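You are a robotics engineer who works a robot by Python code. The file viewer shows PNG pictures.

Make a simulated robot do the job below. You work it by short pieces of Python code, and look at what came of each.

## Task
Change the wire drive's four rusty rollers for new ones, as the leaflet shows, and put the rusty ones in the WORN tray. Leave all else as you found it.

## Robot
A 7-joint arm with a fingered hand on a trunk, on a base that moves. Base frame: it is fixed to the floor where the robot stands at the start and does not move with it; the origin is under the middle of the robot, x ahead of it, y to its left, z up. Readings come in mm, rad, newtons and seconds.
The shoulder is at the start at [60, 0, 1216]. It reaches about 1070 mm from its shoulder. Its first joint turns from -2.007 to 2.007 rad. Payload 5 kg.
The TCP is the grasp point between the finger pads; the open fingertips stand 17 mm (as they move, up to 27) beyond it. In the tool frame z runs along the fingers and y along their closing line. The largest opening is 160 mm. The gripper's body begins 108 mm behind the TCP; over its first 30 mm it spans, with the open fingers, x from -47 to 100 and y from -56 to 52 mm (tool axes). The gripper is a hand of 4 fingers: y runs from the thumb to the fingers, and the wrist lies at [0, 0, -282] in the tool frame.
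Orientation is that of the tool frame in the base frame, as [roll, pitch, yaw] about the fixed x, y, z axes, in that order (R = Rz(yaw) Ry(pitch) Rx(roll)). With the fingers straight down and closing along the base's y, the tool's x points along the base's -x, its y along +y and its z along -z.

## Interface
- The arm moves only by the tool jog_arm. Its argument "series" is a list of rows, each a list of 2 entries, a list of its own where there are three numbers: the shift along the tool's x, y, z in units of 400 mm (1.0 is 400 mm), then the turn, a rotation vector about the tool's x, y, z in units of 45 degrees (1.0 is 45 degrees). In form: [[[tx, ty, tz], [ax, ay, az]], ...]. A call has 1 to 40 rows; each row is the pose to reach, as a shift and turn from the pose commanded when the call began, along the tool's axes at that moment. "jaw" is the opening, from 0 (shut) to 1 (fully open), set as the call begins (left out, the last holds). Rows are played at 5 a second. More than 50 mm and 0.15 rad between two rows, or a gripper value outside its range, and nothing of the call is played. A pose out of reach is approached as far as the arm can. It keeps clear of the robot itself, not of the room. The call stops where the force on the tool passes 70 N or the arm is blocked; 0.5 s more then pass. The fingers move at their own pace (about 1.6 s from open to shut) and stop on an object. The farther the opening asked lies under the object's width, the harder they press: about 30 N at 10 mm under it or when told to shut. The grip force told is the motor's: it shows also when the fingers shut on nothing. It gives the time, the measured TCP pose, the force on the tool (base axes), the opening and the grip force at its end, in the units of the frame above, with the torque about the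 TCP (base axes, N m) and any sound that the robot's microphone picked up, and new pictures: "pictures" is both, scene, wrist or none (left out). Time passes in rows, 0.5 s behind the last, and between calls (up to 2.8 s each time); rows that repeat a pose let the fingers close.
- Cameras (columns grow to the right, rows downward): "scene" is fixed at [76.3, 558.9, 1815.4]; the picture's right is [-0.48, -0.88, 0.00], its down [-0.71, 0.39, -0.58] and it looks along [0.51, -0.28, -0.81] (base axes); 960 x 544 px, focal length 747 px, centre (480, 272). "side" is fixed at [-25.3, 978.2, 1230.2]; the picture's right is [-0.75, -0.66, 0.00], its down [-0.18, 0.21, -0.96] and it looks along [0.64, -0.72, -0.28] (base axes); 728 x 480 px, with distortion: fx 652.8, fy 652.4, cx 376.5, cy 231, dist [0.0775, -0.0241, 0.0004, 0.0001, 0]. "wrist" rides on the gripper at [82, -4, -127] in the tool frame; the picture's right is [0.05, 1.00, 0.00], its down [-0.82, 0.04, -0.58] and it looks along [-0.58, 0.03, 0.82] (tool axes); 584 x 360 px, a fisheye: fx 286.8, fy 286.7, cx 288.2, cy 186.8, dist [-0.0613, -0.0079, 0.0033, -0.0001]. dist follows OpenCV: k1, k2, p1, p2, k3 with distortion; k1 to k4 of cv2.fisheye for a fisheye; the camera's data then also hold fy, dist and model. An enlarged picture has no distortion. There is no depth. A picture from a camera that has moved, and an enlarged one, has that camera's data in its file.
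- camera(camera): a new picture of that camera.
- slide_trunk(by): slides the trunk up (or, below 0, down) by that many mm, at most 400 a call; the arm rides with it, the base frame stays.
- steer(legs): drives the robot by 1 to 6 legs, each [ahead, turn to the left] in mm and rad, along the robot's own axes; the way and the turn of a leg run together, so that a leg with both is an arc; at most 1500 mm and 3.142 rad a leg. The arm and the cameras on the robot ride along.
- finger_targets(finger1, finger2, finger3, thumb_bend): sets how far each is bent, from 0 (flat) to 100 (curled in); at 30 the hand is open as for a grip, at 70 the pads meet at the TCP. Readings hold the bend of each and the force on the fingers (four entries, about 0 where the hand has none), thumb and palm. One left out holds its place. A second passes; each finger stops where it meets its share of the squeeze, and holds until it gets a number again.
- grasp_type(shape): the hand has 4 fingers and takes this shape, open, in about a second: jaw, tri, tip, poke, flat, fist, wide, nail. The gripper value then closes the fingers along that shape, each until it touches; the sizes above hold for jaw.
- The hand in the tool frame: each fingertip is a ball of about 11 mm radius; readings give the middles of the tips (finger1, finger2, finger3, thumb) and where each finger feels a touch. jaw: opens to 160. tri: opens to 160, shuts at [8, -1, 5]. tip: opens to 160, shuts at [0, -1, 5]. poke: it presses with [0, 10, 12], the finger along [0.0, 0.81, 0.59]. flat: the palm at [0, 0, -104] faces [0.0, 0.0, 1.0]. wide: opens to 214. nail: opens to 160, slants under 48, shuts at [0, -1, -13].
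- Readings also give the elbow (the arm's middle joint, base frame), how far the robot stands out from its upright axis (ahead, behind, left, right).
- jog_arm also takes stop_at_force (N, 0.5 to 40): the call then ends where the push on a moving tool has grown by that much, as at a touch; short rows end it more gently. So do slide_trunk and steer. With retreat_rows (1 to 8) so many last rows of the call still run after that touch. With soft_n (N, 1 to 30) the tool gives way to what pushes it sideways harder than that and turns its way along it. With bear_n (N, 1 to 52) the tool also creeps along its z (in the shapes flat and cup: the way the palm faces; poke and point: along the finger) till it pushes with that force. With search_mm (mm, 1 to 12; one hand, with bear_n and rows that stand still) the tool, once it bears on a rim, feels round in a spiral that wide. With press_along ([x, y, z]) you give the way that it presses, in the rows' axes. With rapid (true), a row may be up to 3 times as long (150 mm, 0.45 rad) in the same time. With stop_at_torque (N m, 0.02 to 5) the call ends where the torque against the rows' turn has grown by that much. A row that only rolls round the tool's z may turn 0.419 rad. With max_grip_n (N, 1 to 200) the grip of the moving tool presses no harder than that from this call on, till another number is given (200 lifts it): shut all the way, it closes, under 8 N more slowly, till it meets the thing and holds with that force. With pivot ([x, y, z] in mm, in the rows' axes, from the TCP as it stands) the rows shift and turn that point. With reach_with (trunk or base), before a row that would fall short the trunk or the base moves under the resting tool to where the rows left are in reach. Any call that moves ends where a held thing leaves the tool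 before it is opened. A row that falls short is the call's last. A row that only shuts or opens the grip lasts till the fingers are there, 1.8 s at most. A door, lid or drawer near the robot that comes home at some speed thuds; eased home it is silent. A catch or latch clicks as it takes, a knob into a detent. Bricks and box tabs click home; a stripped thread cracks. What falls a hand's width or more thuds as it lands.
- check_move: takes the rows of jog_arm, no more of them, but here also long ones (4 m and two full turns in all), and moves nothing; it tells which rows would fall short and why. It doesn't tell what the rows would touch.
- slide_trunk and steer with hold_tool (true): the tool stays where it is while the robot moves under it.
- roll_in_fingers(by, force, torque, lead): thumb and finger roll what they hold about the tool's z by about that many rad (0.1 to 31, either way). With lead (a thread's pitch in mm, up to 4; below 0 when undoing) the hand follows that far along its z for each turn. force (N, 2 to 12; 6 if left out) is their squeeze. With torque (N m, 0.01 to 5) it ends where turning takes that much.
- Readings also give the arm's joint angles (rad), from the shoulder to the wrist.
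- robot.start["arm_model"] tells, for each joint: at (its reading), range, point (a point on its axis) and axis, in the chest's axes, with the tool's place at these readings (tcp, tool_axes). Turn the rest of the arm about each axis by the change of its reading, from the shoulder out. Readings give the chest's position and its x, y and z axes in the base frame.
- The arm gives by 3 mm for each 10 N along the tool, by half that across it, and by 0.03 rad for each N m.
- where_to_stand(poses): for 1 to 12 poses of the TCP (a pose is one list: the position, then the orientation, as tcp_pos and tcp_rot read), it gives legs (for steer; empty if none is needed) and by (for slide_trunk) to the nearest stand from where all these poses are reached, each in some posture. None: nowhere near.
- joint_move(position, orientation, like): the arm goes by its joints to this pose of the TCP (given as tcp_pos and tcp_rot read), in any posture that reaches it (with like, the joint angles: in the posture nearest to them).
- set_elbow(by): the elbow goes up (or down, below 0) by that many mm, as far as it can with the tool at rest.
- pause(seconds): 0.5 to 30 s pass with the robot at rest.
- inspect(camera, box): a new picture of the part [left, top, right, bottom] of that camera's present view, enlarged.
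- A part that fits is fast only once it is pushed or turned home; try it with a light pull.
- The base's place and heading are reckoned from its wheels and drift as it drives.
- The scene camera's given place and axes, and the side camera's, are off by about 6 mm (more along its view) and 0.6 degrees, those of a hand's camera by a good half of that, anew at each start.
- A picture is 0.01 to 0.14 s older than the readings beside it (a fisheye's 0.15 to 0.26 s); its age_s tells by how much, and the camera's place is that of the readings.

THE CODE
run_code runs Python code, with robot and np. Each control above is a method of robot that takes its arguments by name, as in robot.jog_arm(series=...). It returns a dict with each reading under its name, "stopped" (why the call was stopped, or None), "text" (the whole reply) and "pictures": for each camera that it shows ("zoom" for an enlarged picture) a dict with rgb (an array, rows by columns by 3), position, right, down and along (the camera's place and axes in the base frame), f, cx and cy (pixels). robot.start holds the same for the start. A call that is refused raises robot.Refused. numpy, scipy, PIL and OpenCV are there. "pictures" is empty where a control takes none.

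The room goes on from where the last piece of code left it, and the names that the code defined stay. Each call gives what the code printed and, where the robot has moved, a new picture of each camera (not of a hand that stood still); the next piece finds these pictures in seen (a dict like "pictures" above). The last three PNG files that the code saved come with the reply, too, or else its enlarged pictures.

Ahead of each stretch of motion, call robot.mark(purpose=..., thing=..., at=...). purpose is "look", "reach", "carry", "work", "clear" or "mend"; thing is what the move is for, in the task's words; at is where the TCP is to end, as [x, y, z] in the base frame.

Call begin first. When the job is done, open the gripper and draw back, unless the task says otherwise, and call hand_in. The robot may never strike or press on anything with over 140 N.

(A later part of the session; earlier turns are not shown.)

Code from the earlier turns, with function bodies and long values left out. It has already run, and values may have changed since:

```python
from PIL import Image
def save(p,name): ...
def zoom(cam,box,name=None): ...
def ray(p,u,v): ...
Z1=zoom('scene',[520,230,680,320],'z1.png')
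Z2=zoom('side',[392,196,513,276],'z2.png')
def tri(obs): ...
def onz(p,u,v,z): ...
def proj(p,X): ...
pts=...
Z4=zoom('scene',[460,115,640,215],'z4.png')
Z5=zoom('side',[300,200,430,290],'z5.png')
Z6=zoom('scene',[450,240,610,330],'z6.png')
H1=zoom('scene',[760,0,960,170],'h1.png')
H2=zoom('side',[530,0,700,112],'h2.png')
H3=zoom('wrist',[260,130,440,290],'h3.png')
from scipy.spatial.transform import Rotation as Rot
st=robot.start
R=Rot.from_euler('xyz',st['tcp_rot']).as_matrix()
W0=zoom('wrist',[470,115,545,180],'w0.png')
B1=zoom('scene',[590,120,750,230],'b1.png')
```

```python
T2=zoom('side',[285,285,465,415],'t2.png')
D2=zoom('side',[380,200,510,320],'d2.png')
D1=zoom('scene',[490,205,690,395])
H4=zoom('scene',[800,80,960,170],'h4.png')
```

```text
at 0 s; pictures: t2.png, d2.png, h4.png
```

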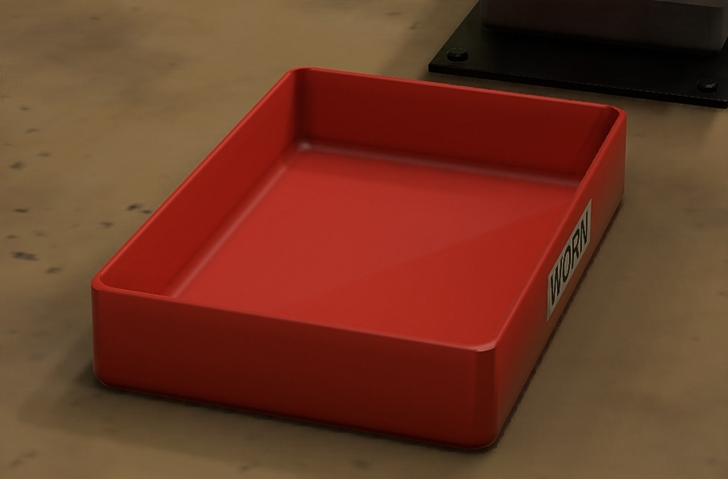

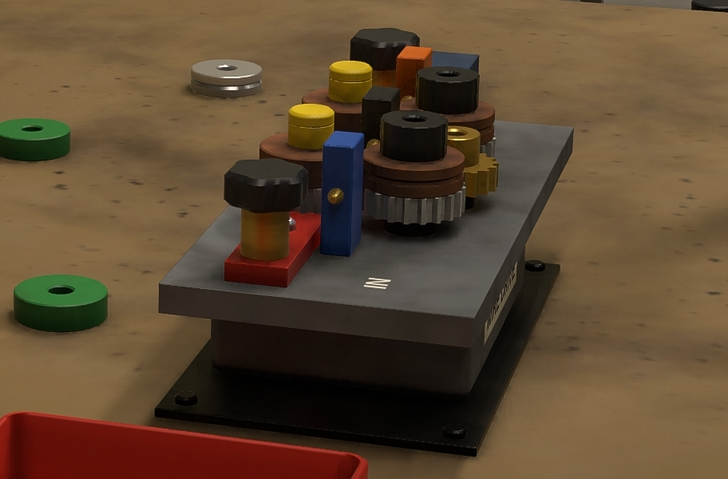

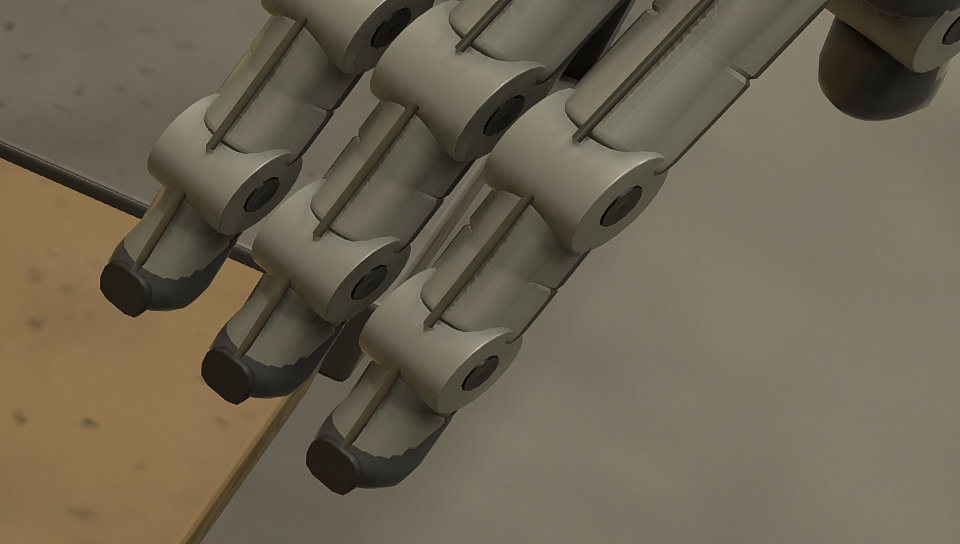

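```python
from scipy.optimize import least_squares
def tool_of(r): return np.array(r['tcp_pos'],float),Rot.from_euler('xyz',r['tcp_rot']).as_matrix()
OBS=[];KNOWN={}
def addobs(cam,p,d,sig=1.5):
    for k,uv in d.items(): OBS.append((cam,{a:b for a,b in p.items() if a!='rgb'},k,np.array(uv,float),sig))
for k,(a,b) in pts.items():
    addobs('scene',Z1,{k:a});addobs('side',Z2,{k:b})
addobs('scene',Z4,{'S1':(138,406),'G2':(460,281),'S2':(870,109)})
addobs('scene',Z6,{'G1':(355,224)})
addobs('side',Z5,{'S1':(119,237),'G2':(346,171),'S2':(605,90),'G1':(385,386)})
addobs('scene',B1,{'slot1':(314,378),'slot2':(419,261),'slot3':(518,149),'bs1':(318,473),'bs2':(510,58)})
addobs('wrist',H3,{'slot1':(363,249),'slot2':(260,277),'slot3':(162,304),'bs1':(417,207),'bs2':(124,343),'S2':(229,385)},1.0)
addobs('wrist',W0,{'nutIN':(383,317),'nutOUT':(189,369),'capIN':(353,392),'brass':(260,309),'blue':(458,329),'black':(272,381),'cornerINf':(571,115),'footINf':(376,104)},2)
addobs('scene',D1,{'cornerINf':(432,508),'cornerINb':(234,379),'footINf':(444,531),'cornerOUTb':(523,55)},2)
addobs('side',D2,{'cornerINf':(476,318),'cornerINb':(159,284),'footINf':(476,451)},2)
P0,R0=tool_of(robot.start)
for i,t in enumerate(robot.start['fingertips']): KNOWN['f%d'%i]=P0+R0@np.array(t)
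addobs('scene',H4,{'f0':(375,440),'f1':(270,350),'f2':(168,263),'f3':(870,68)},8)
addobs('side',H2,{'f0':(323,413),'f1':(253,410),'f2':(184,407),'f3':(416,384)},4)
CAL={c:np.zeros(6) for c in('scene','side','wrist')}
def corr(cam,p,c=None):
    c=CAL[cam] if c is None else c
    M=np.array([p['right'],p['down'],p['along']],float).T
    U,_,Vt=np.linalg.svd(M);M=U@Vt
    M2=M@Rot.from_rotvec(c[3:]*1e-3).as_matrix()
    q=dict(p);q['position']=np.array(p['position'])+M@c[:3];q['right'],q['down'],q['along']=M2.T
    return q
PT={}
def solve(extra=None,verbose=True):
    names=sorted({o[2] for o in OBS if o[2] not in KNOWN})
    names=[n for n in names if sum(o[2]==n for o in OBS)>=2]
    x0=np.concatenate([CAL[c] for c in CAL]+[PT[n] if n in PT else tri([(corr(o[0],o[1]),*o[3]) for o in OBS if o[2]==n])[0] for n in names])
    use=[o for o in OBS if o[2] in names or o[2] in KNOWN]
    def unpack(x):
        C={c:x[6*i:6*i+6] for i,c in enumerate(CAL)}
        P={n:x[18+3*i:21+3*i] for i,n in enumerate(names)};P.update(KNOWN);return C,P
    def f(x):
        C,P=unpack(x);r=[];cache={}
        for cam,p,k,uv,s in use:
            key=(cam,tuple(p['position']),p['f'],p['cx'],p['cy'])
            if key not in cache: cache[key]=corr(cam,p,C[cam])
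            r+=list((proj(cache[key],P[k])-uv)/s)
        for c in C:
            s=np.array([6,6,10,10,10,10.])*(0.55 if c=='wrist' else 1)
            r+=list(C[c]/s)
        for grp in (['capIN','capOUT'],['nutIN','nutOUT'],['blue','black','orange'],['S1','S2'],['G1','G2'],['slot1','slot2','slot3'],['cornerINf','cornerINb','cornerOUT']):
            for g in grp[1:]: r.append((P[g][2]-P[grp[0]][2])/0.3)
        if extra: r+=list(extra(P))
        return np.array(r)
    s=least_squares(f,x0,loss='soft_l1',f_scale=2)
    C,P=unpack(s.x);CAL.update({c:C[c].copy() for c in C});PT.update({n:P[n].copy() for n in names})
    cov=np.linalg.inv(s.jac.T@s.jac);sd=np.sqrt(np.diag(cov))
    if verbose:
        print('cost',s.cost,{c:CAL[c] for c in CAL})
        for i,n in enumerate(names): print(n,PT[n],sd[18+3*i:21+3*i])
        rr=f(s.x)
        for i,o in enumerate(use):
            if np.abs(rr[2*i:2*i+2]).max()>2: print('  res',o[0],o[2],rr[2*i:2*i+2]*o[4])
solve()
```

```text
cost 10.355079637342266 {'scene': array([-4.4, -0.1,  1.5,  6.3, -5.1,  3. ]), 'side': array([ 2.8,  0.7, -2.4,  2.5,  8.8, -2.8]), 'wrist': array([-0.9, -0.1, -5. ,  2.7,  0.4,  1.1])}
G1 [660.5 203.  862.7] [2.8 2.8 2.6]
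G2 [836.3  28.2 862.7] [3.4 2.8 2.6]
S1 [838.4 147.5 862.8] [3.6 2.9 2.7]
S2 [ 838.5 -136.   862.8] [3.1 2.6 2.7]
black [546.6 138.1 956. ] [2.  2.3 1.8]
blue [518.6 202.3 955.9] [2.1 2.5 1.8]
brass [518.3 125.2 942.6] [1.9 2.2 1.8]
bs1 [665.2 -43.4 866.9] [2.3 2.2 2.4]
bs2 [ 794.2 -220.4  867.6] [3.1 2.8 2.9]
capIN [550.9 179.3 956.3] [2.1 2.4 1.8]
capOUT [579.3 113.1 956.3] [2.  2.3 1.8]
cornerINb [543.6 279.9 912.6] [2.7 2.9 1.9]
cornerINf [437.9 232.4 912.5] [2.2 2.6 1.9]
cornerOUT [540.8  -5.6 912.5] [1.8 2.  1.9]
footINf [446.2 214.1 854.1] [2.2 2.6 2.3]
nutIN [513.8 162.5 957.1] [2.  2.3 1.7]
nutOUT [542.1  96.4 957. ] [1.9 2.2 1.7]
orange [574.5  73.2 955.9] [1.9 2.2 1.8]
slot1 [701.9 -68.2 865.1] [2.5 2.3 2.5]
slot2 [ 729.3 -132.3  865.1] [2.6 2.4 2.5]
slot3 [ 757.1 -196.5  865.1] [2.7 2.5 2.5]
at 0 s; pictures: none, as the robot has not moved
```

```python
LAST=robot.start
def Rdown(yaw_deg):
    return Rot.from_euler('z',yaw_deg,degrees=True).as_matrix()@np.diag([-1.,1,-1])
def show(r):
    P,R=tool_of(r)
    yaw=np.degrees(np.arctan2(-R[0,1],R[1,1]))
    print('t',r['time_s'],'P',P,'yaw %.1f'%yaw,'zax',np.round(R[:,2]*1000),'F',r['contact_force'],'T',r['ft_torque'],'w',r['width'],'gf',r['gripper_force'],'ff',r['finger forces'],'stop',r['stopped'])
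    known=('time_s','tcp_pos','tcp_rot','contact_force','ft_torque','width','gripper_force','shape','bend','finger forces','joint angles','elbow','trunk travel','robot x','stands out','chest','fingertips')
    for l in r['text'].split('\n'):
        if not l.startswith(known): print('   |',l)
    print('   tips',r['fingertips'][1],r['fingertips'][3],'q',r['joint angles'])
def rows_from(poses,ref=None):
    P,R=ref if ref is not None else tool_of(LAST)
    return [[list(map(float,R.T@(np.array(p)-P)/400)),list(map(float,Rot.from_matrix(R.T@Q).as_rotvec()/(np.pi/4)))] for p,Q in poses]
def path(way,Rend=None,vmax=42,acc=14,rad=25,rot_span=(0,1),start=None,vend=None):
    P,R=start if start is not None else tool_of(LAST)
    W=[P]+[np.array(w,float) for w in way]
    pts_=[W[0]]
    for i in range(1,len(W)-1):
        a,b,c=W[i-1],W[i],W[i+1]
        r=min(rad,np.linalg.norm(b-a)/2,np.linalg.norm(c-b)/2)
        p0=b+(a-b)/np.linalg.norm(a-b)*r;p1=b+(c-b)/np.linalg.norm(c-b)*r
        for t in np.linspace(0,1,9): pts_.append((1-t)**2*p0+2*t*(1-t)*b+t*t*p1)
    pts_.append(W[-1]);pts_=np.array(pts_)
    s=np.r_[0,np.cumsum(np.linalg.norm(np.diff(pts_,axis=0),axis=1)+1e-9)];L=s[-1]
    rv=np.zeros(3) if Rend is None else Rot.from_matrix(Rend@R.T).as_rotvec()
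    ang=np.linalg.norm(rv)
    vm=min(vmax,0.13*L*(rot_span[1]-rot_span[0])/max(ang,1e-6),np.sqrt(acc*L))
    ta=vm/acc;T=L/vm+ta;n=max(1,int(np.ceil(T)))
    out=[]
    for t in np.linspace(0,T,n+1)[1:]:
        d=0.5*acc*t*t if t<ta else (L-0.5*acc*(T-t)**2 if t>T-ta else vm*(t-ta/2))
        p=np.array([np.interp(d,s,pts_[:,k]) for k in range(3)])
        fr=np.clip((d/L-rot_span[0])/(rot_span[1]-rot_span[0]),0,1)
        out.append((p,Rot.from_rotvec(rv*fr).as_matrix()@R))
    return out
def jog(poses,ref=None,quiet=False,**kw):
    global LAST
    r=robot.jog_arm(series=rows_from(poses,ref),**kw);LAST=r
    if not quiet: show(r)
    return r
YAW=23.4
tgt=[542,96.5,1005]
print(robot.check_move(series=rows_from(path([tgt],Rdown(YAW))))['text'])
robot.mark(purpose='reach',thing='black nut on the OUT roller',at=tgt)
LAST=robot.grasp_type(shape='nail');show(LAST);print(LAST['fingertips'])
r=jog(path([[540,75,1045],tgt],Rdown(YAW),rad=40),jaw=38/160);print(r['fingertips'])
```

```text
every row is in reach
fingertips at the last pose, as now bent (base frame): [[479.0, 167.0, 998.0], [506.0, 179.0, 998.0], [534.0, 191.0, 998.0], [578.0, 12.0, 1001.0]]
t 0.9 P [ 475.5 -266.5 1147.1] yaw -0.0 zax [    0.     1. -1000.] F [-0.7, 0.4, 0.0] T [-0.01, 0.01, -0.02] w 160.1 gf 0.1 ff [0.0, 0.0, 0.0, 0.0, 0.0, 0.1] stop None
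   tips [0.4, 89.9, 6.6] [0.2, -92.3, 4.1] q [0.466, 0.239, -0.119, 1.833, -0.318, 1.26, -2.519]
[[29.7, 122.7, -11.9], [0.4, 89.9, 6.6], [-30.0, 122.3, -11.8], [0.2, -92.3, 4.1]]
t 4.0 P [ 542.3   96.8 1003. ] yaw 23.4 zax [    1.    -5. -1000.] F [0.0, -0.1, -0.7] T [0.01, -0.02, 0.02] w 36.9 gf 0.0 ff [0.0, 0.0, 0.0, 0.0, 0.1, 0.1] stop None
   | joints allow a turn about the tool's z of: [6.283, -1.571]
   tips [0.5, 28.7, -12.2] [0.5, -31.5, -14.1] q [-0.052, 0.442, 0.176, 1.969, -0.346, 0.864, -1.906]
[[29.8, 123.3, -13.5], [0.5, 28.7, -12.2], [-29.8, 122.5, -12.7], [0.5, -31.5, -14.1]]
at 4 s; pictures: scene, wrist, side
```

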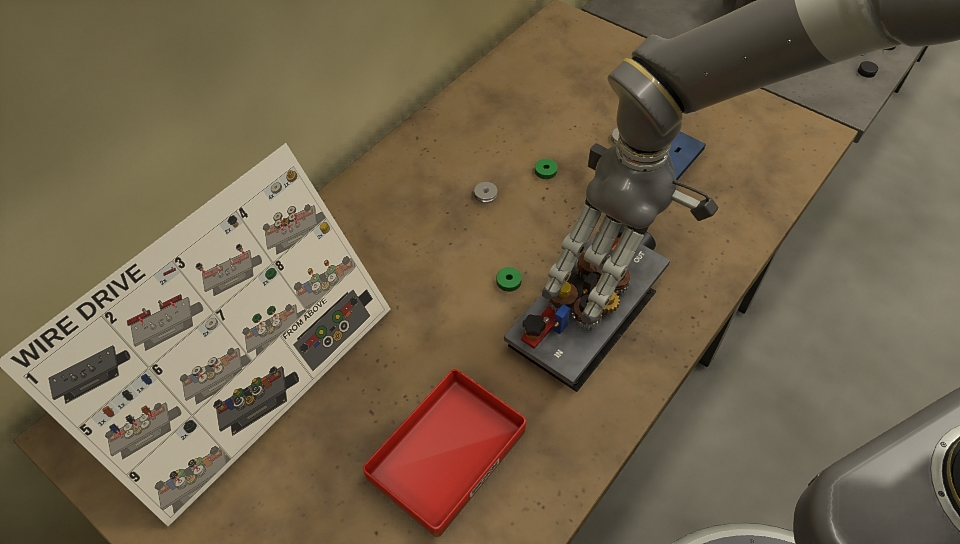

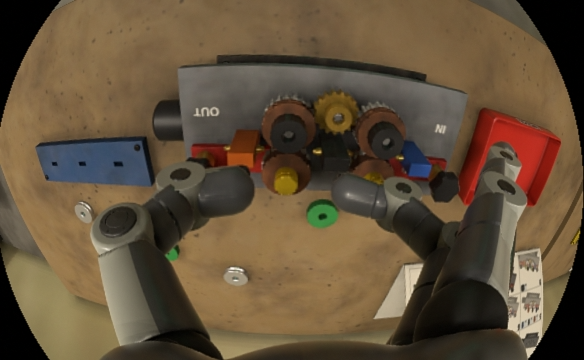

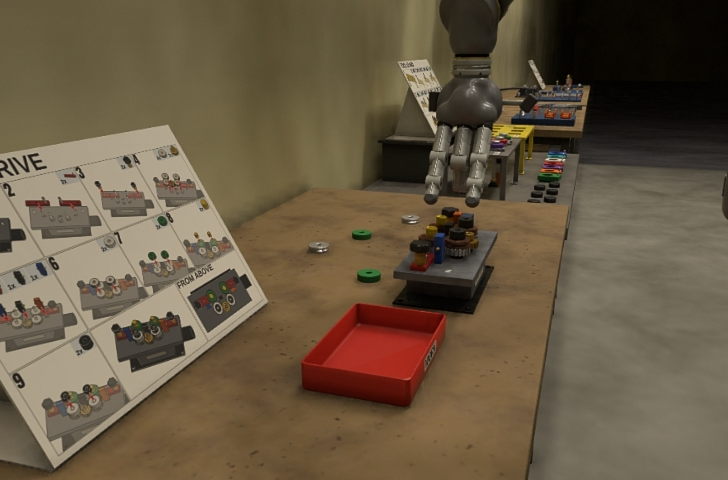

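```python
W1=zoom('wrist',[190,70,410,290],'w1.png')
E1=zoom('side',[400,150,521,230],'e1.png')
E2=zoom('scene',[520,210,680,330],'e2.png')
```

```text
at 4 s; pictures: w1.png, e1.png, e2.png
```

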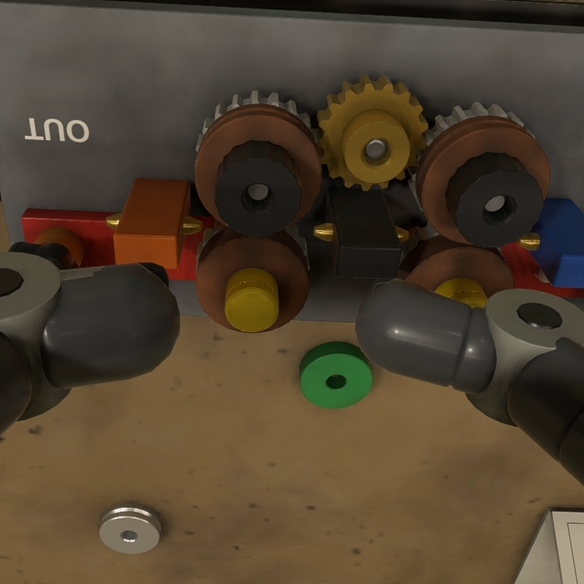

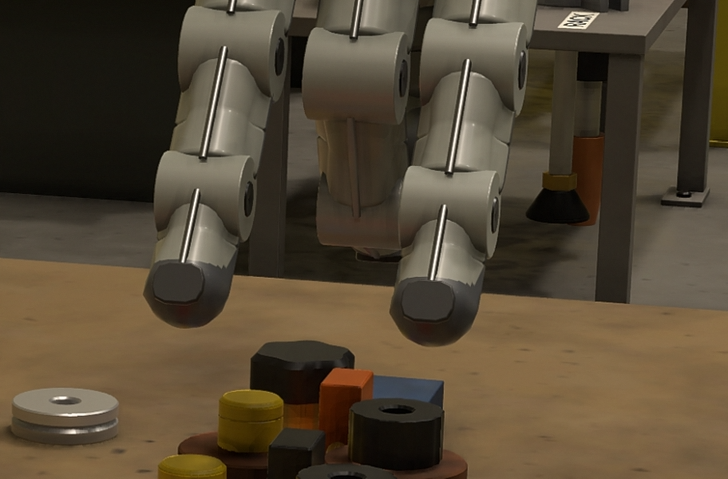

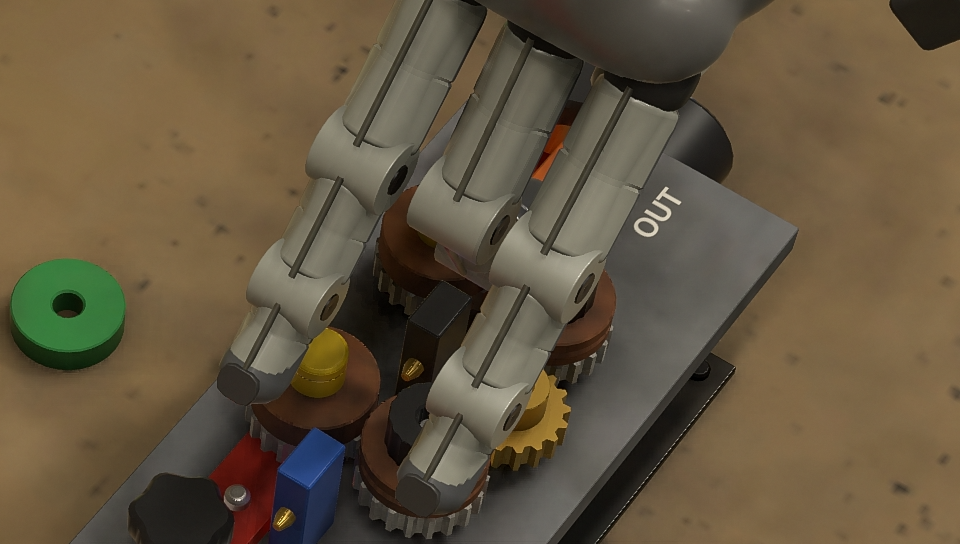

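```python
W2=zoom('wrist',[255,90,415,200],'w2.png')
W3=zoom('wrist',[150,40,300,190],'w3.png')
W4=zoom('wrist',[370,70,480,210],'w4.png')
print(W1['f'],W2['f'],W3['f'],W4['f'])
P1,R1=tool_of(LAST)
for i,t in enumerate(LAST['fingertips']):
    KNOWN['g%d'%i]=X=P1+R1@np.array(t);print(i,proj(corr('wrist',W1),X),proj(corr('side',E1),X),proj(corr('scene',E2),X))
for k in ['nutIN','nutOUT','capOUT','brass','black','orange','G1','S1']: print(k,proj(corr('wrist',W1),PT[k]),proj(corr('wrist',W2),PT[k]))
```

```text
656.7 928.3 882.8 889.4
0 [891.7 217.8] [437.6 305.8] [442.3 474.3]
1 [394.9 315.1] [387.3 223.1] [534.8 212.3]
2 [743.4 428.7] [195.3 290.4] [268.5 366. ]
3 [121.6 309.2] [426.5 172.7] [642.5  83.3]
nutIN [504.6 209.8] [464.4 303. ]
nutOUT [262.9 197.3] [122.7 285.4]
capOUT [257.9 310. ] [115.7 444.6]
brass [382.4 151.4] [291.6 220.4]
black [375.3 261.8] [281.6 376.5]
orange [149.9 251.2] [-37.  361.6]
G1 [339.6 381.9] [231.2 546.3]
S1 [131.1 536. ] [-63.6 764.1]
at 4 s; pictures: w2.png, w3.png, w4.png
```

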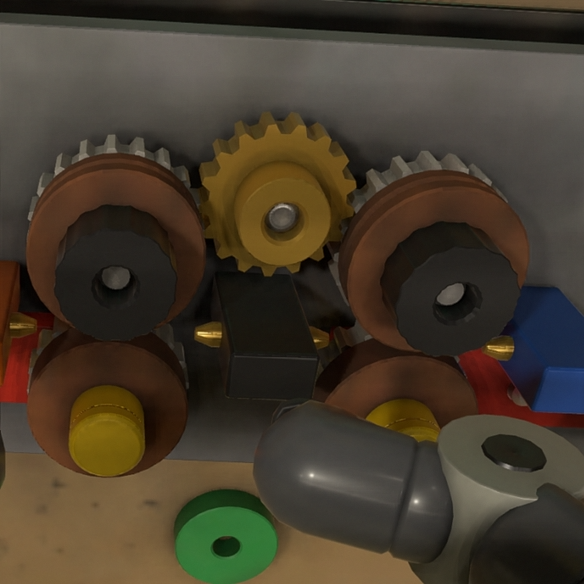

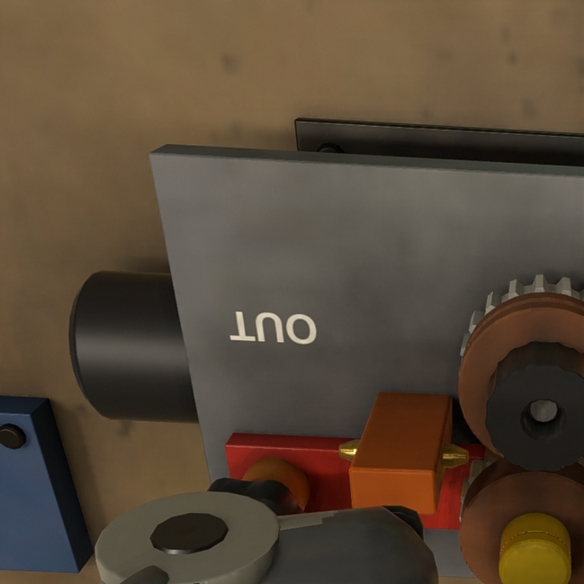

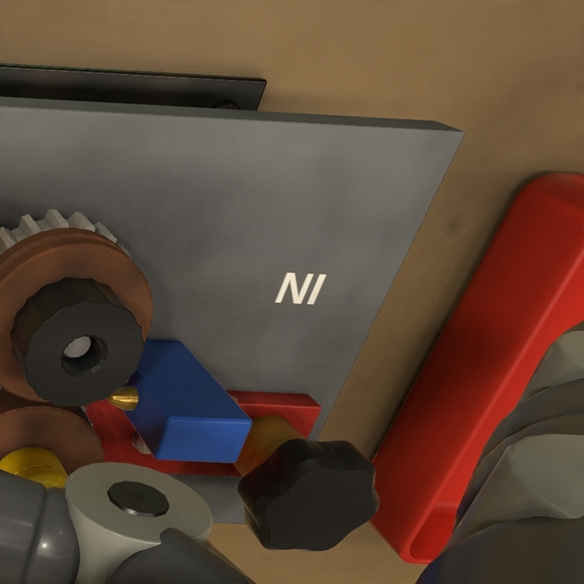

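```python
addobs('wrist',W2,{'nutOUT':(115,286),'nutIN':(457,301),'brass':(284,220),'capOUT':(106,443),'black':(272,377),'G1':(226,545)},1.5)
addobs('wrist',W1,{'S1':(129,535),'orange':(146,250)},1.5)
addobs('wrist',W3,{'cornerOUT':(150,153),'bs1':(10,437),'orange':(393,491)},1.5)
addobs('wrist',W4,{'cornerINf':(464,131),'footINf':(267,80),'blue':(205,440)},1.5)
addobs('wrist',W1,{'g1':(404,326),'g3':(125,319)},4)
addobs('side',E1,{'g0':(435,303),'g2':(188,287)},4)
addobs('scene',E2,{'g0':(447,476),'g2':(266,366)},6)
solve()
```

```text
cost 20.93288990960032 {'scene': array([-4.1, -0.6,  6.6,  6.7, -2.9,  3.9]), 'side': array([ 2. ,  1.1,  1.5,  2. , 10.9, -4.7]), 'wrist': array([-1. , -1.6, -4.9,  2.5, -4.9,  3.1])}
G1 [661.6 199.3 860.6] [1.  0.9 1.1]
G2 [836.7  24.4 860.6] [1.7 1.1 1.2]
S1 [839.1 143.6 860.8] [1.6 1.1 1.3]
S2 [ 838.7 -139.5  860.8] [1.5 1.  1.3]
black [547.4 135.2 954.5] [0.7 0.6 0.7]
blue [519.5 199.5 954.5] [0.6 0.6 0.7]
brass [518.9 122.5 941.3] [0.7 0.6 0.7]
bs1 [665.4 -46.1 865.6] [1.1 0.8 1.1]
bs2 [ 794.1 -223.6  865.9] [1.7 1.1 1.6]
capIN [551.8 176.3 954.6] [0.7 0.7 0.7]
capOUT [580.1 109.8 954.5] [0.7 0.6 0.7]
cornerINb [544.5 276.9 911.1] [1.2 1.2 0.9]
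cornerINf [439.5 229.3 911.1] [0.6 0.7 0.8]
cornerOUT [541.3  -8.3 911.2] [0.8 0.7 0.8]
footINf [447.4 211.2 852.8] [0.7 0.8 1.1]
nutIN [514.3 159.8 955.7] [0.6 0.6 0.7]
nutOUT [542.6  93.7 955.6] [0.7 0.6 0.7]
orange [574.8  70.5 954.5] [0.7 0.6 0.7]
slot1 [702.  -71.1 863.7] [1.2 0.9 1.2]
slot2 [ 729.2 -135.3  863.7] [1.3 0.9 1.2]
slot3 [ 756.9 -199.5  863.6] [1.4 1.  1.2]
at 4 s; pictures: none, as the robot has not moved
```

```python
from PIL import ImageDraw
def overlay(cam,p,circles=(),points=(),name='o.png',scale=2,polys=()):
    q=corr(cam,p);im=Image.fromarray(np.asarray(p['rgb'])).resize((p['rgb'].shape[1]*scale,p['rgb'].shape[0]*scale),Image.BICUBIC);d=ImageDraw.Draw(im)
    for c,r in circles:
        for t in np.linspace(0,2*np.pi,60,endpoint=False):
            u,v=(proj(q,np.array(c)+r*np.array([np.cos(t),np.sin(t),0]))+0.5)*scale-0.5
            d.ellipse([u-1,v-1,u+1,v+1],fill=(0,255,255))
    for X in points:
        u,v=(proj(q,X)+0.5)*scale-0.5;d.line([u-8,v,u+8,v],fill=(255,0,255),width=2);d.line([u,v-8,u,v+8],fill=(255,0,255),width=2)
    im.save(name)
def at(k,z): return np.array([PT[k][0],PT[k][1],z])
C=[]
for k in('nutIN','nutOUT'): C+=[(at(k,955.6),13),(at(k,941.6),13),(at(k,941.6),19),(at(k,930.6),19)]
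for k in('capIN','capOUT'): C+=[(at(k,954.5),9),(at(k,941.6),9),(at(k,941.6),19),(at(k,930.6),19)]
C+=[(at('brass',941.3),10)]
overlay('side',Z2,C,name='o1.png');overlay('scene',Z1,C,name='o2.png')
C=[]
for k in('S1','S2','G1','G2'): C+=[(at(k,860.7),19),(at(k,849.7),19),(at(k,860.7),5)]
overlay('side',Z5,C,name='o3.png')
U=PT['nutOUT']-PT['nutIN']+PT['capOUT']-PT['capIN'];U[2]=0;U/=np.linalg.norm(U);V=np.array([-U[1],U[0],0]);O=at('black',0)
print(U*1000,np.degrees(np.arctan2(V[1],V[0])))
for k in PT: print(k,np.array([(PT[k]-O)@U,(PT[k]-O)@V,PT[k][2]]))
```

```text
[ 393.3 -919.4    0. ] 23.160637780832275
G1 [-14.  130.2 860.6]
G2 [215.6 222.5 860.6]
S1 [107.  271.5 860.8]
S2 [367.1 159.8 860.8]
black [  0.    0.  954.5]
blue [-70.1  -0.3 954.5]
brass [  0.4 -31.2 941.3]
bs1 [213.1  37.2 865.6]
bs2 [426.9  85.7 865.9]
capIN [-36.1  20.2 954.6]
capOUT [ 36.2  20.2 954.5]
cornerINb [-131.4   53.1  911.1]
cornerINf [-128.9  -62.2  911.1]
cornerOUT [129.5 -62.  911.2]
footINf [-109.2  -62.   852.8]
nutIN [-35.6 -20.7 955.7]
nutOUT [ 36.3 -20.7 955.6]
orange [ 70.2  -0.2 954.5]
slot1 [250.5  61.  863.7]
slot2 [320.2  60.8 863.7]
slot3 [390.1  61.  863.6]
at 4 s; pictures: o1.png, o2.png, o3.png
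```

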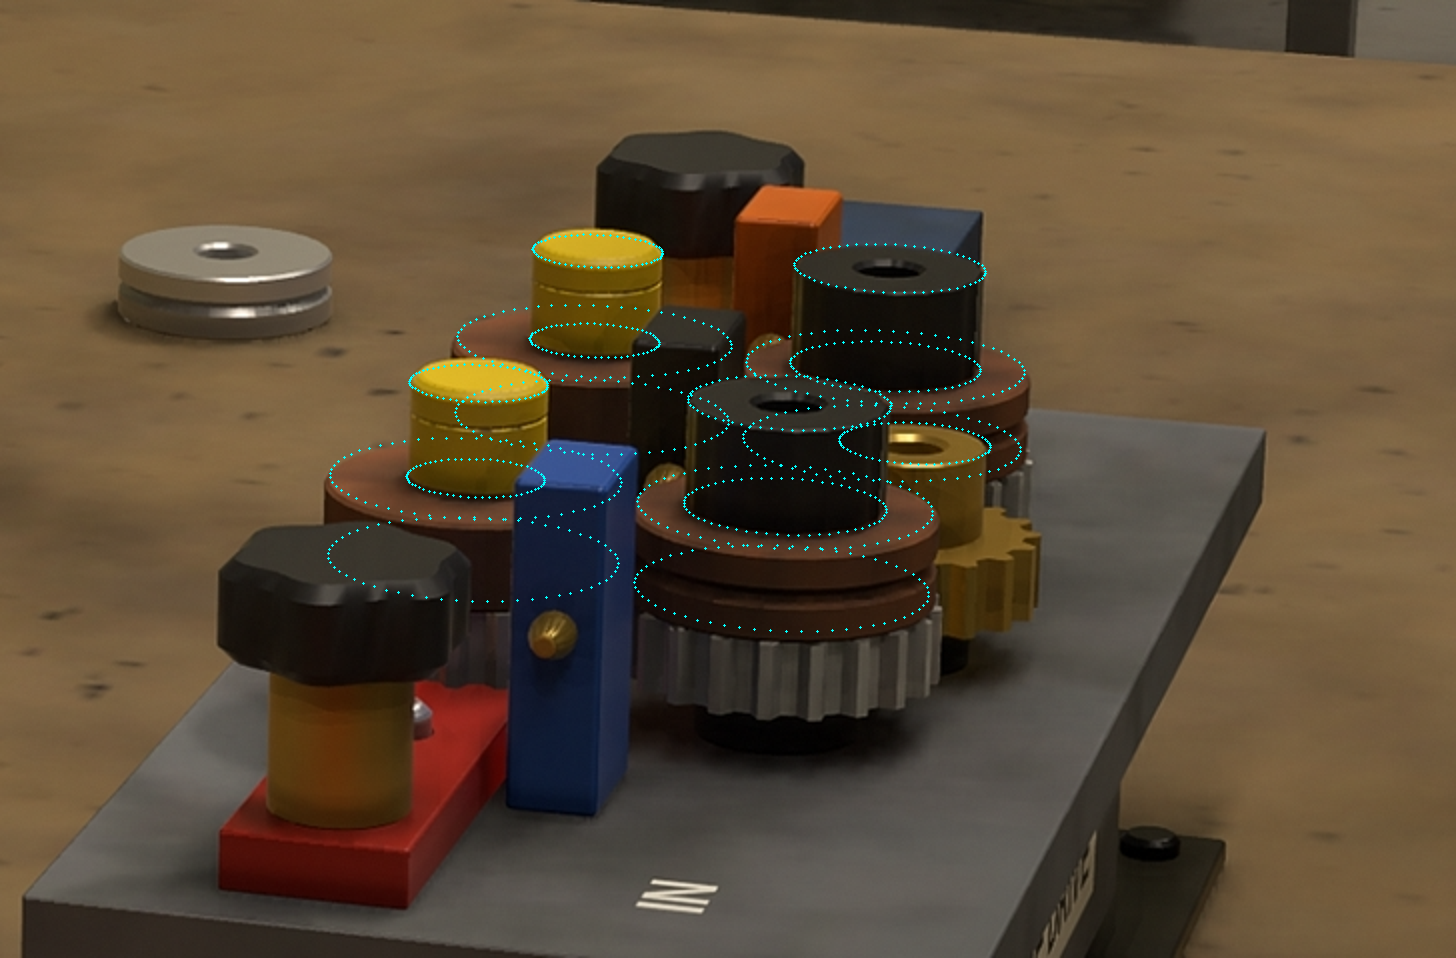

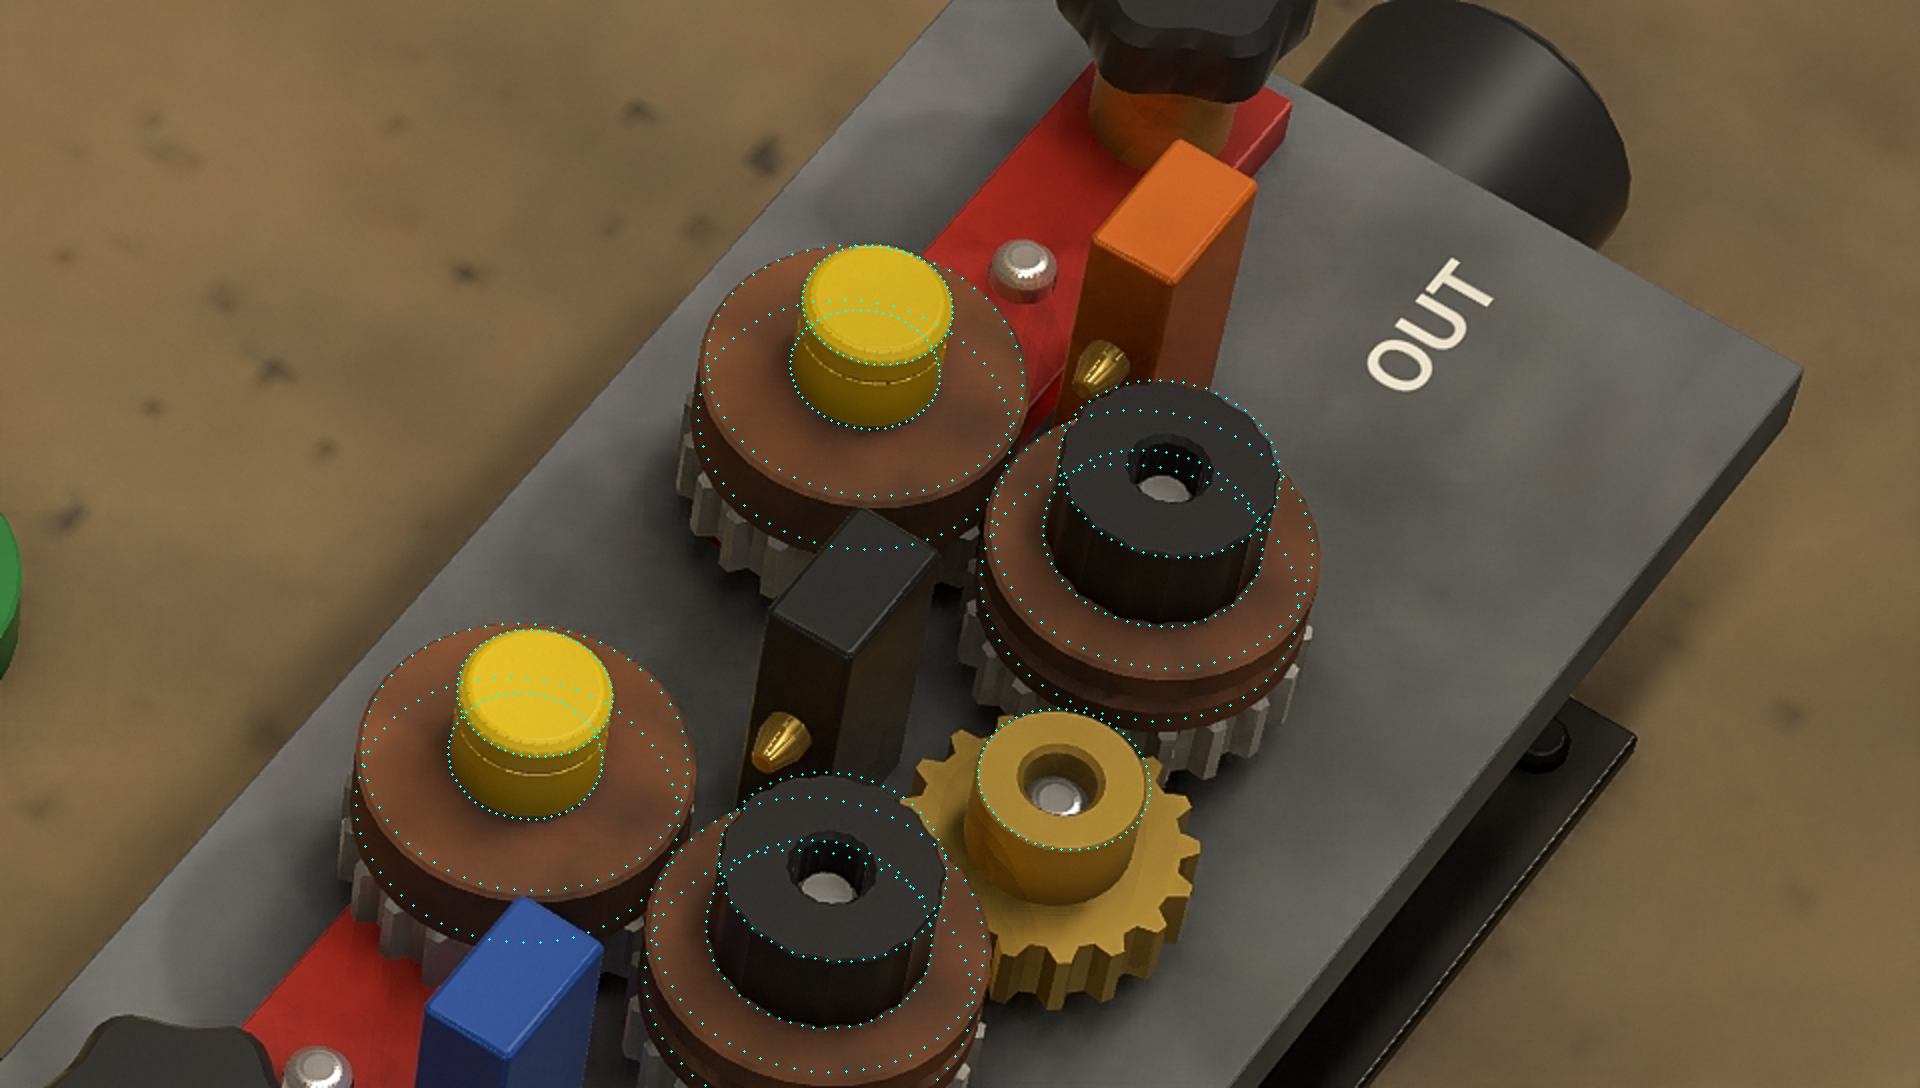

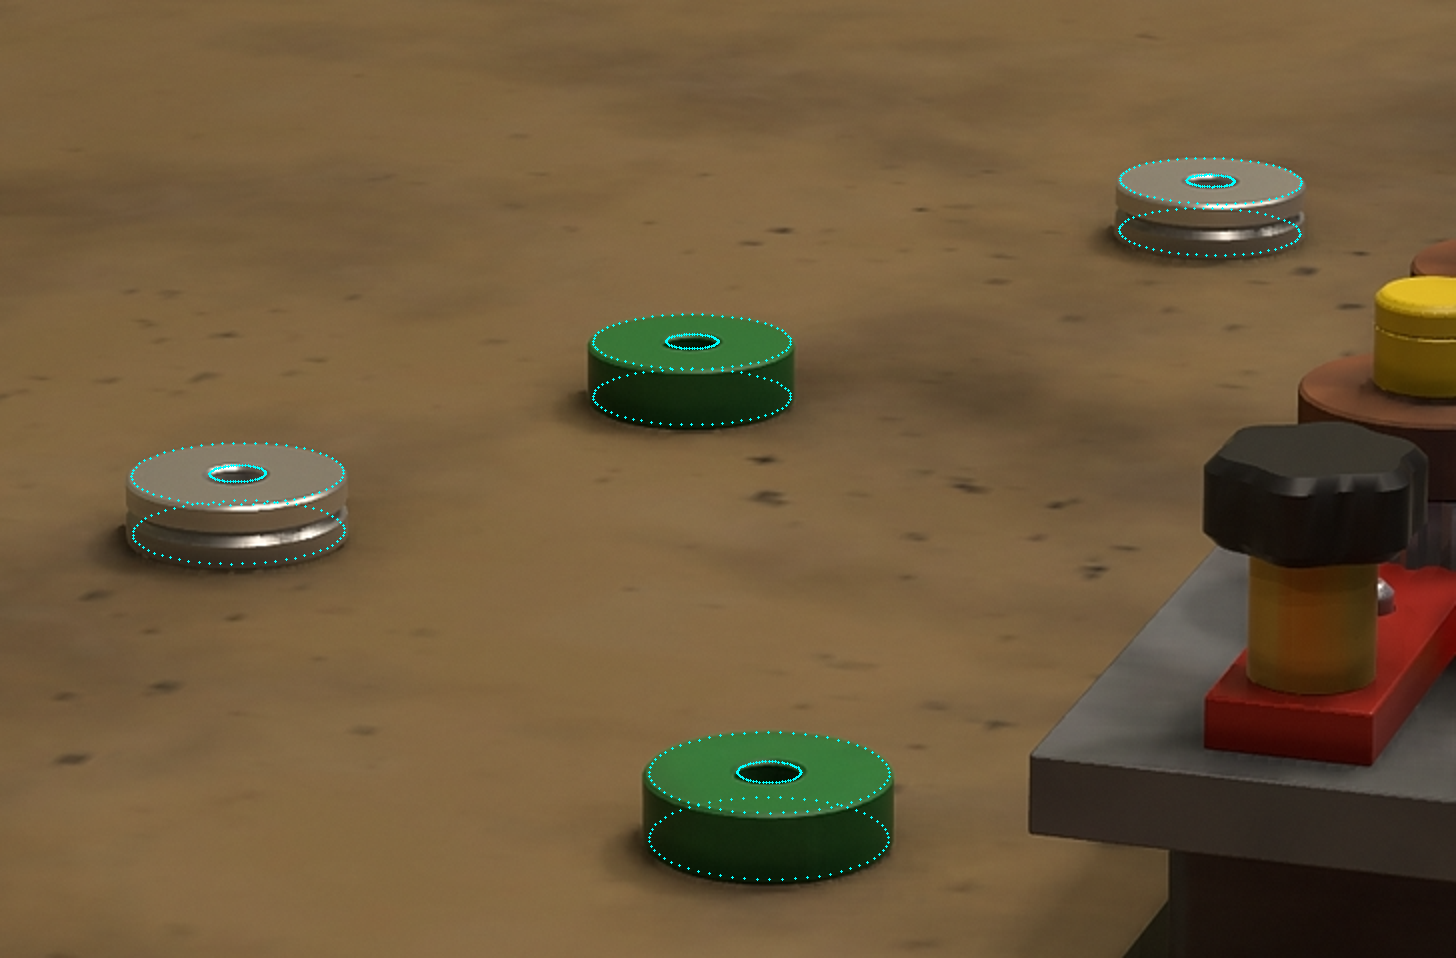

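```python
def uv(u,v,z): return O+U*u+V*v+np.array([0,0,z])
def touv(X): X=np.array(X,float);return np.array([(X-O)@U,(X-O)@V,X[2]])
YU=23.2
def tipsw(r=None):
    r=r or LAST;P,R=tool_of(r);return np.array([P+R@np.array(t) for t in r['fingertips']])
def showtips():
    for n,t in zip(('f1','f2','f3','th'),tipsw()): print('  ',n,touv(t))
Rg=Rdown(YU)
tgt=at('capOUT',984)+Rg@np.array([0,1,0])
robot.mark(purpose='reach',thing='yellow cap on the OUT roller',at=list(at('capOUT',959)))
LAST=robot.grasp_type(shape='tip');show(LAST)
ps=path([tgt],Rg,acc=3)
print(len(ps))
r=jog(ps,jaw=28/160);print(r['fingertips']);showtips()
```

```text
t 4.9 P [ 542.3   96.9 1003.3] yaw 23.4 zax [    3.    -4. -1000.] F [-0.3, 0.3, -0.1] T [0.0, 0.02, -0.02] w 159.4 gf 0.1 ff [0.0, 0.1, 0.1, 0.0, 0.1, 0.1] stop None
   tips [0.3, 90.6, 7.2] [0.0, -87.8, 6.5] q [-0.051, 0.44, 0.176, 1.969, -0.344, 0.864, -1.908]
8
t 7.0 P [579.8 109.9 983.9] yaw 23.4 zax [   -4.     7. -1000.] F [-0.4, 0.2, -0.5] T [-0.05, -0.01, 0.01] w 46.6 gf 0.0 ff [0.0, 0.0, 0.1, 0.0, 0.1, 0.0] stop None
   | joints allow a turn about the tool's z of: [6.283, -1.571]
   tips [0.1, 27.8, 5.9] [-0.6, -42.3, 3.9] q [-0.061, 0.55, 0.178, 1.847, -0.356, 0.885, -1.908]
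[[29.8, 121.5, -12.6], [0.1, 27.8, 5.9], [-29.5, 121.8, -12.9], [-0.6, -42.3, 3.9]]
   f1 [-85.3 -10.4 997.6]
   f2 [  8.1  19.7 978.2]
   f3 [-85.8  48.9 997.8]
   th [ 78.2  20.7 979.6]
at 7 s; pictures: scene, wrist, side
```

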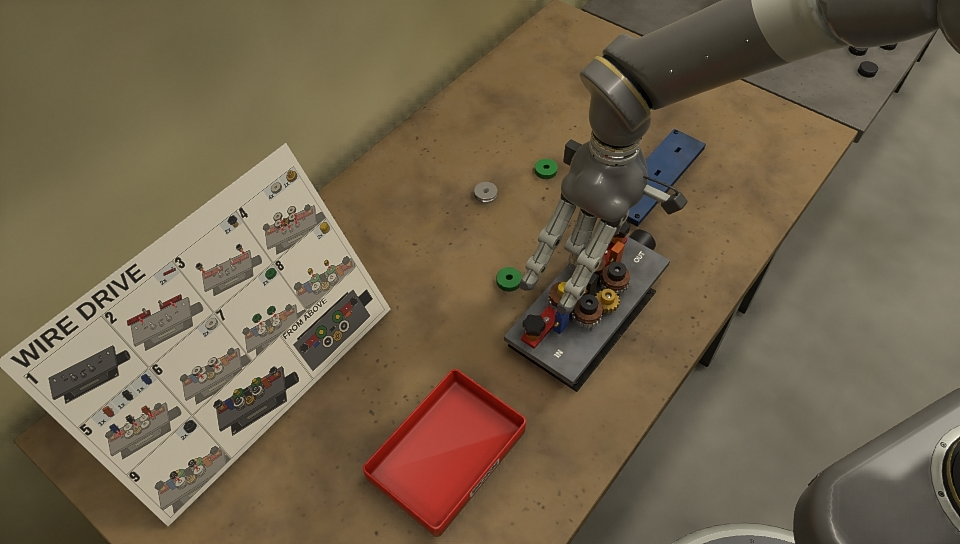

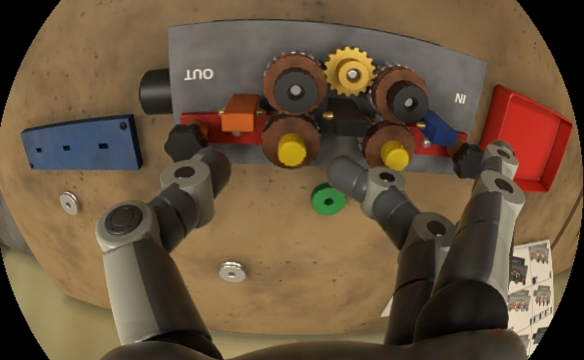

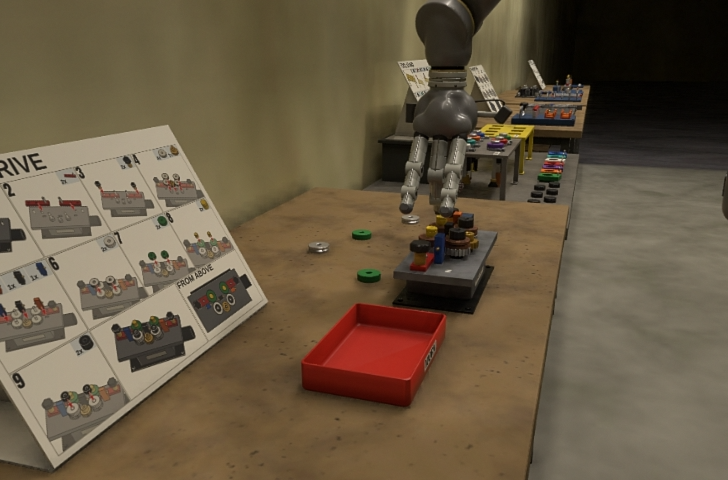

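```python
r=robot.camera(camera='wrist');print(r.keys());print(r['text'])
W5=zoom('wrist',[190,50,410,270],'w5.png')
E3=zoom('side',[390,160,511,240],'e3.png')
```

```text
dict_keys(['stopped', 'text', 'taken', 'pictures'])
taken
at 7 s; pictures: w5.png, e3.png
```

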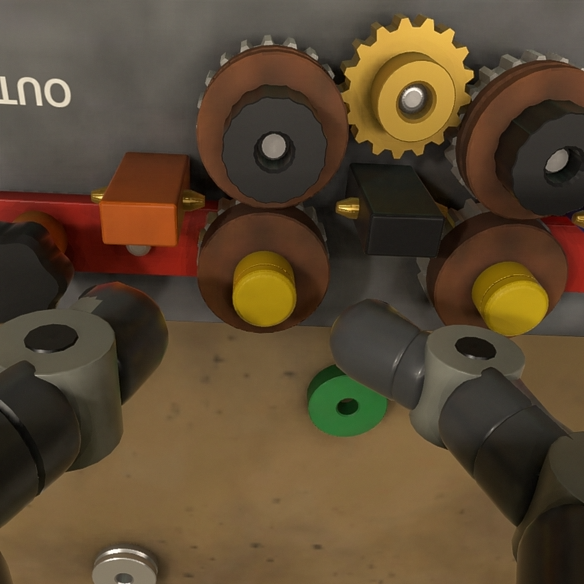

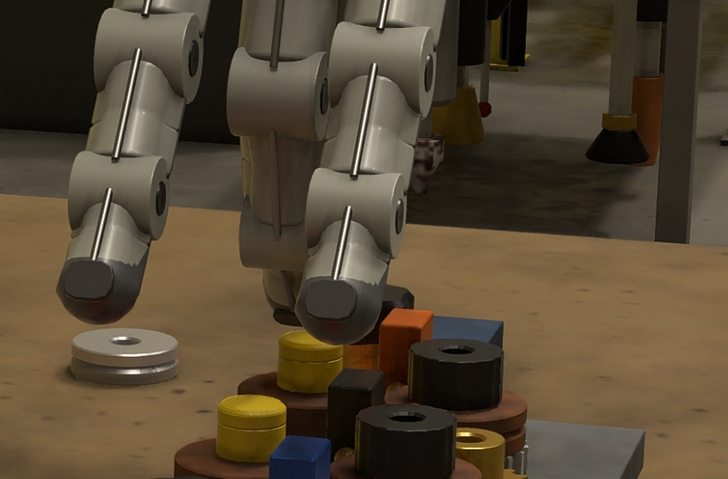

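```python
def intool(p,u,v,xplane,r=None):
    P,R=tool_of(r or LAST);q=corr('wrist',p);o=R.T@(q['position']-P);d=R.T@ray(q,u,v);return o+d*(xplane-o[0])/d[0]
print('finger DIP',intool(W5,475,348,12.5),'thumb IP',intool(W5,50,338,14))
print('finger ball',intool(W5,372,342,0),'thumb',intool(W5,120,330,0))
LAST=robot.pause(seconds=0.5);show(LAST);print(LAST['bend'])
```

```text
finger DIP [ 12.5  46.4 -12.4] thumb IP [ 14.  -44.3 -17.3]
finger ball [ 0.  28.7  8.5] thumb [  0.  -35.6   9.5]
t 7.9 P [579.7 109.8 984. ] yaw 23.4 zax [   -2.     8. -1000.] F [0.3, 0.5, 0.8] T [0.01, 0.04, 0.0] w 28.0 gf 0.0 ff [0.1, 0.0, 0.0, 0.0, 0.0, 0.0] stop None
   | mean force: [-0.13, -0.08, -0.02]
   tips [1.0, 19.1, 4.4] [0.0, -26.1, 3.2] q [-0.061, 0.55, 0.178, 1.847, -0.356, 0.883, -1.908]
[4.0, 66.0, 5.0, 62.0]
at 8 s; pictures: scene, wrist, side
```

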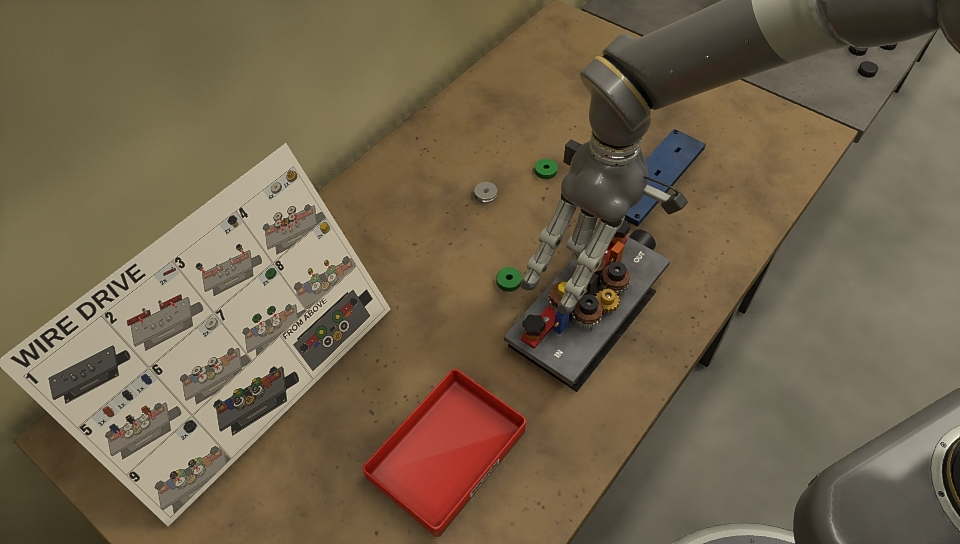

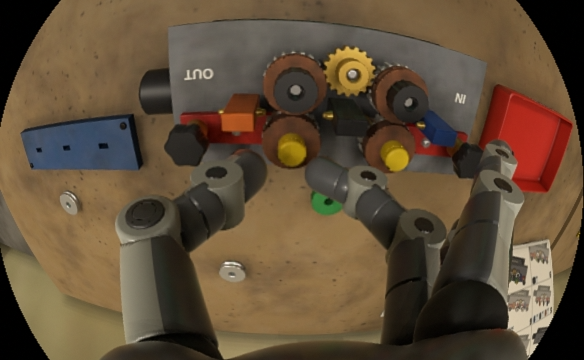

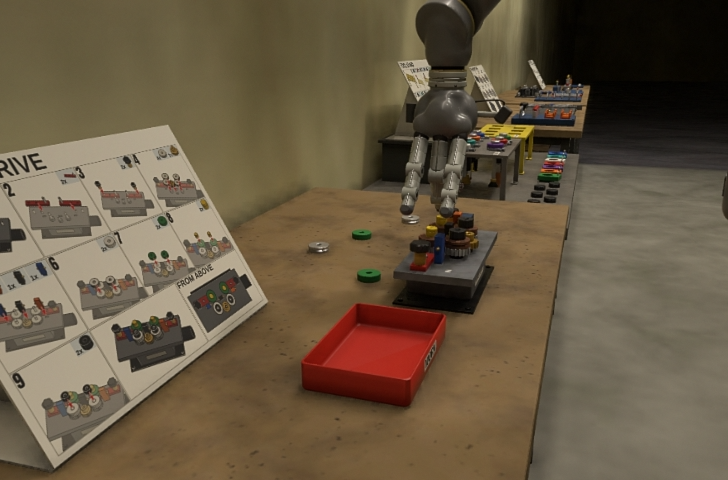

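```python
W6=zoom('wrist',[205,85,385,265],'w6.png')
P,R=tool_of(LAST);q=corr('wrist',W6)
im=Image.fromarray(np.asarray(W6['rgb'])).resize((1168,1168),Image.BICUBIC);d=ImageDraw.Draw(im)
for i,rad in((1,11),(3,12.3)):
    X=P+R@np.array(LAST['fingertips'][i]);u,v=proj(q,X)*2;rr=rad*q['f']/((X-q['position'])@q['along'])*2
    d.ellipse([u-rr,v-rr,u+rr,v+rr],outline=(0,255,255))
for k in('capOUT','nutOUT','brass','black','orange','capIN','nutIN','G1'):
    u,v=proj(q,PT[k])*2;d.line([u-8,v,u+8,v],fill=(255,0,255),width=2);d.line([u,v-8,u,v+8],fill=(255,0,255),width=2)
im.save('w6o.png')
print(LAST['text'])
```

```text
time_s: 7.9
tcp_pos: [579.7, 109.8, 984.0]
tcp_rot: [3.133, 0.001, -2.733]
contact_force: [0.3, 0.5, 0.8]
mean force: [-0.13, -0.08, -0.02]
ft_torque: [0.01, 0.04, 0.0]
width: 28.0
gripper_force: 0.0
shape: tip
bend: [4.0, 66.0, 5.0, 62.0]
finger forces: [0.1, 0.0, 0.0, 0.0, 0.0, 0.0]
fingertips: [[29.6, 120.7, -11.6], [1.0, 19.1, 4.4], [-30.2, 119.8, -10.0], [0.0, -26.1, 3.2]]
joint angles: [-0.061, 0.55, 0.178, 1.847, -0.356, 0.883, -1.908]
elbow: [295.0, 22.1, 1525.2]
trunk travel left (down, up): [-825.0, 165.0]
robot x, y, heading: [0.1, -1.6, -0.001]
stands out: [641.0, 302.0, 345.0, 345.0]
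chest position: [0.7, 0.5, 1217.0]
chest axes: [[1.0, 0.0, -0.0001], [0.0, 1.0, -0.0001], [0.0001, 0.0001, 1.0]]
at 8 s; pictures: w6.png, w6o.png
```

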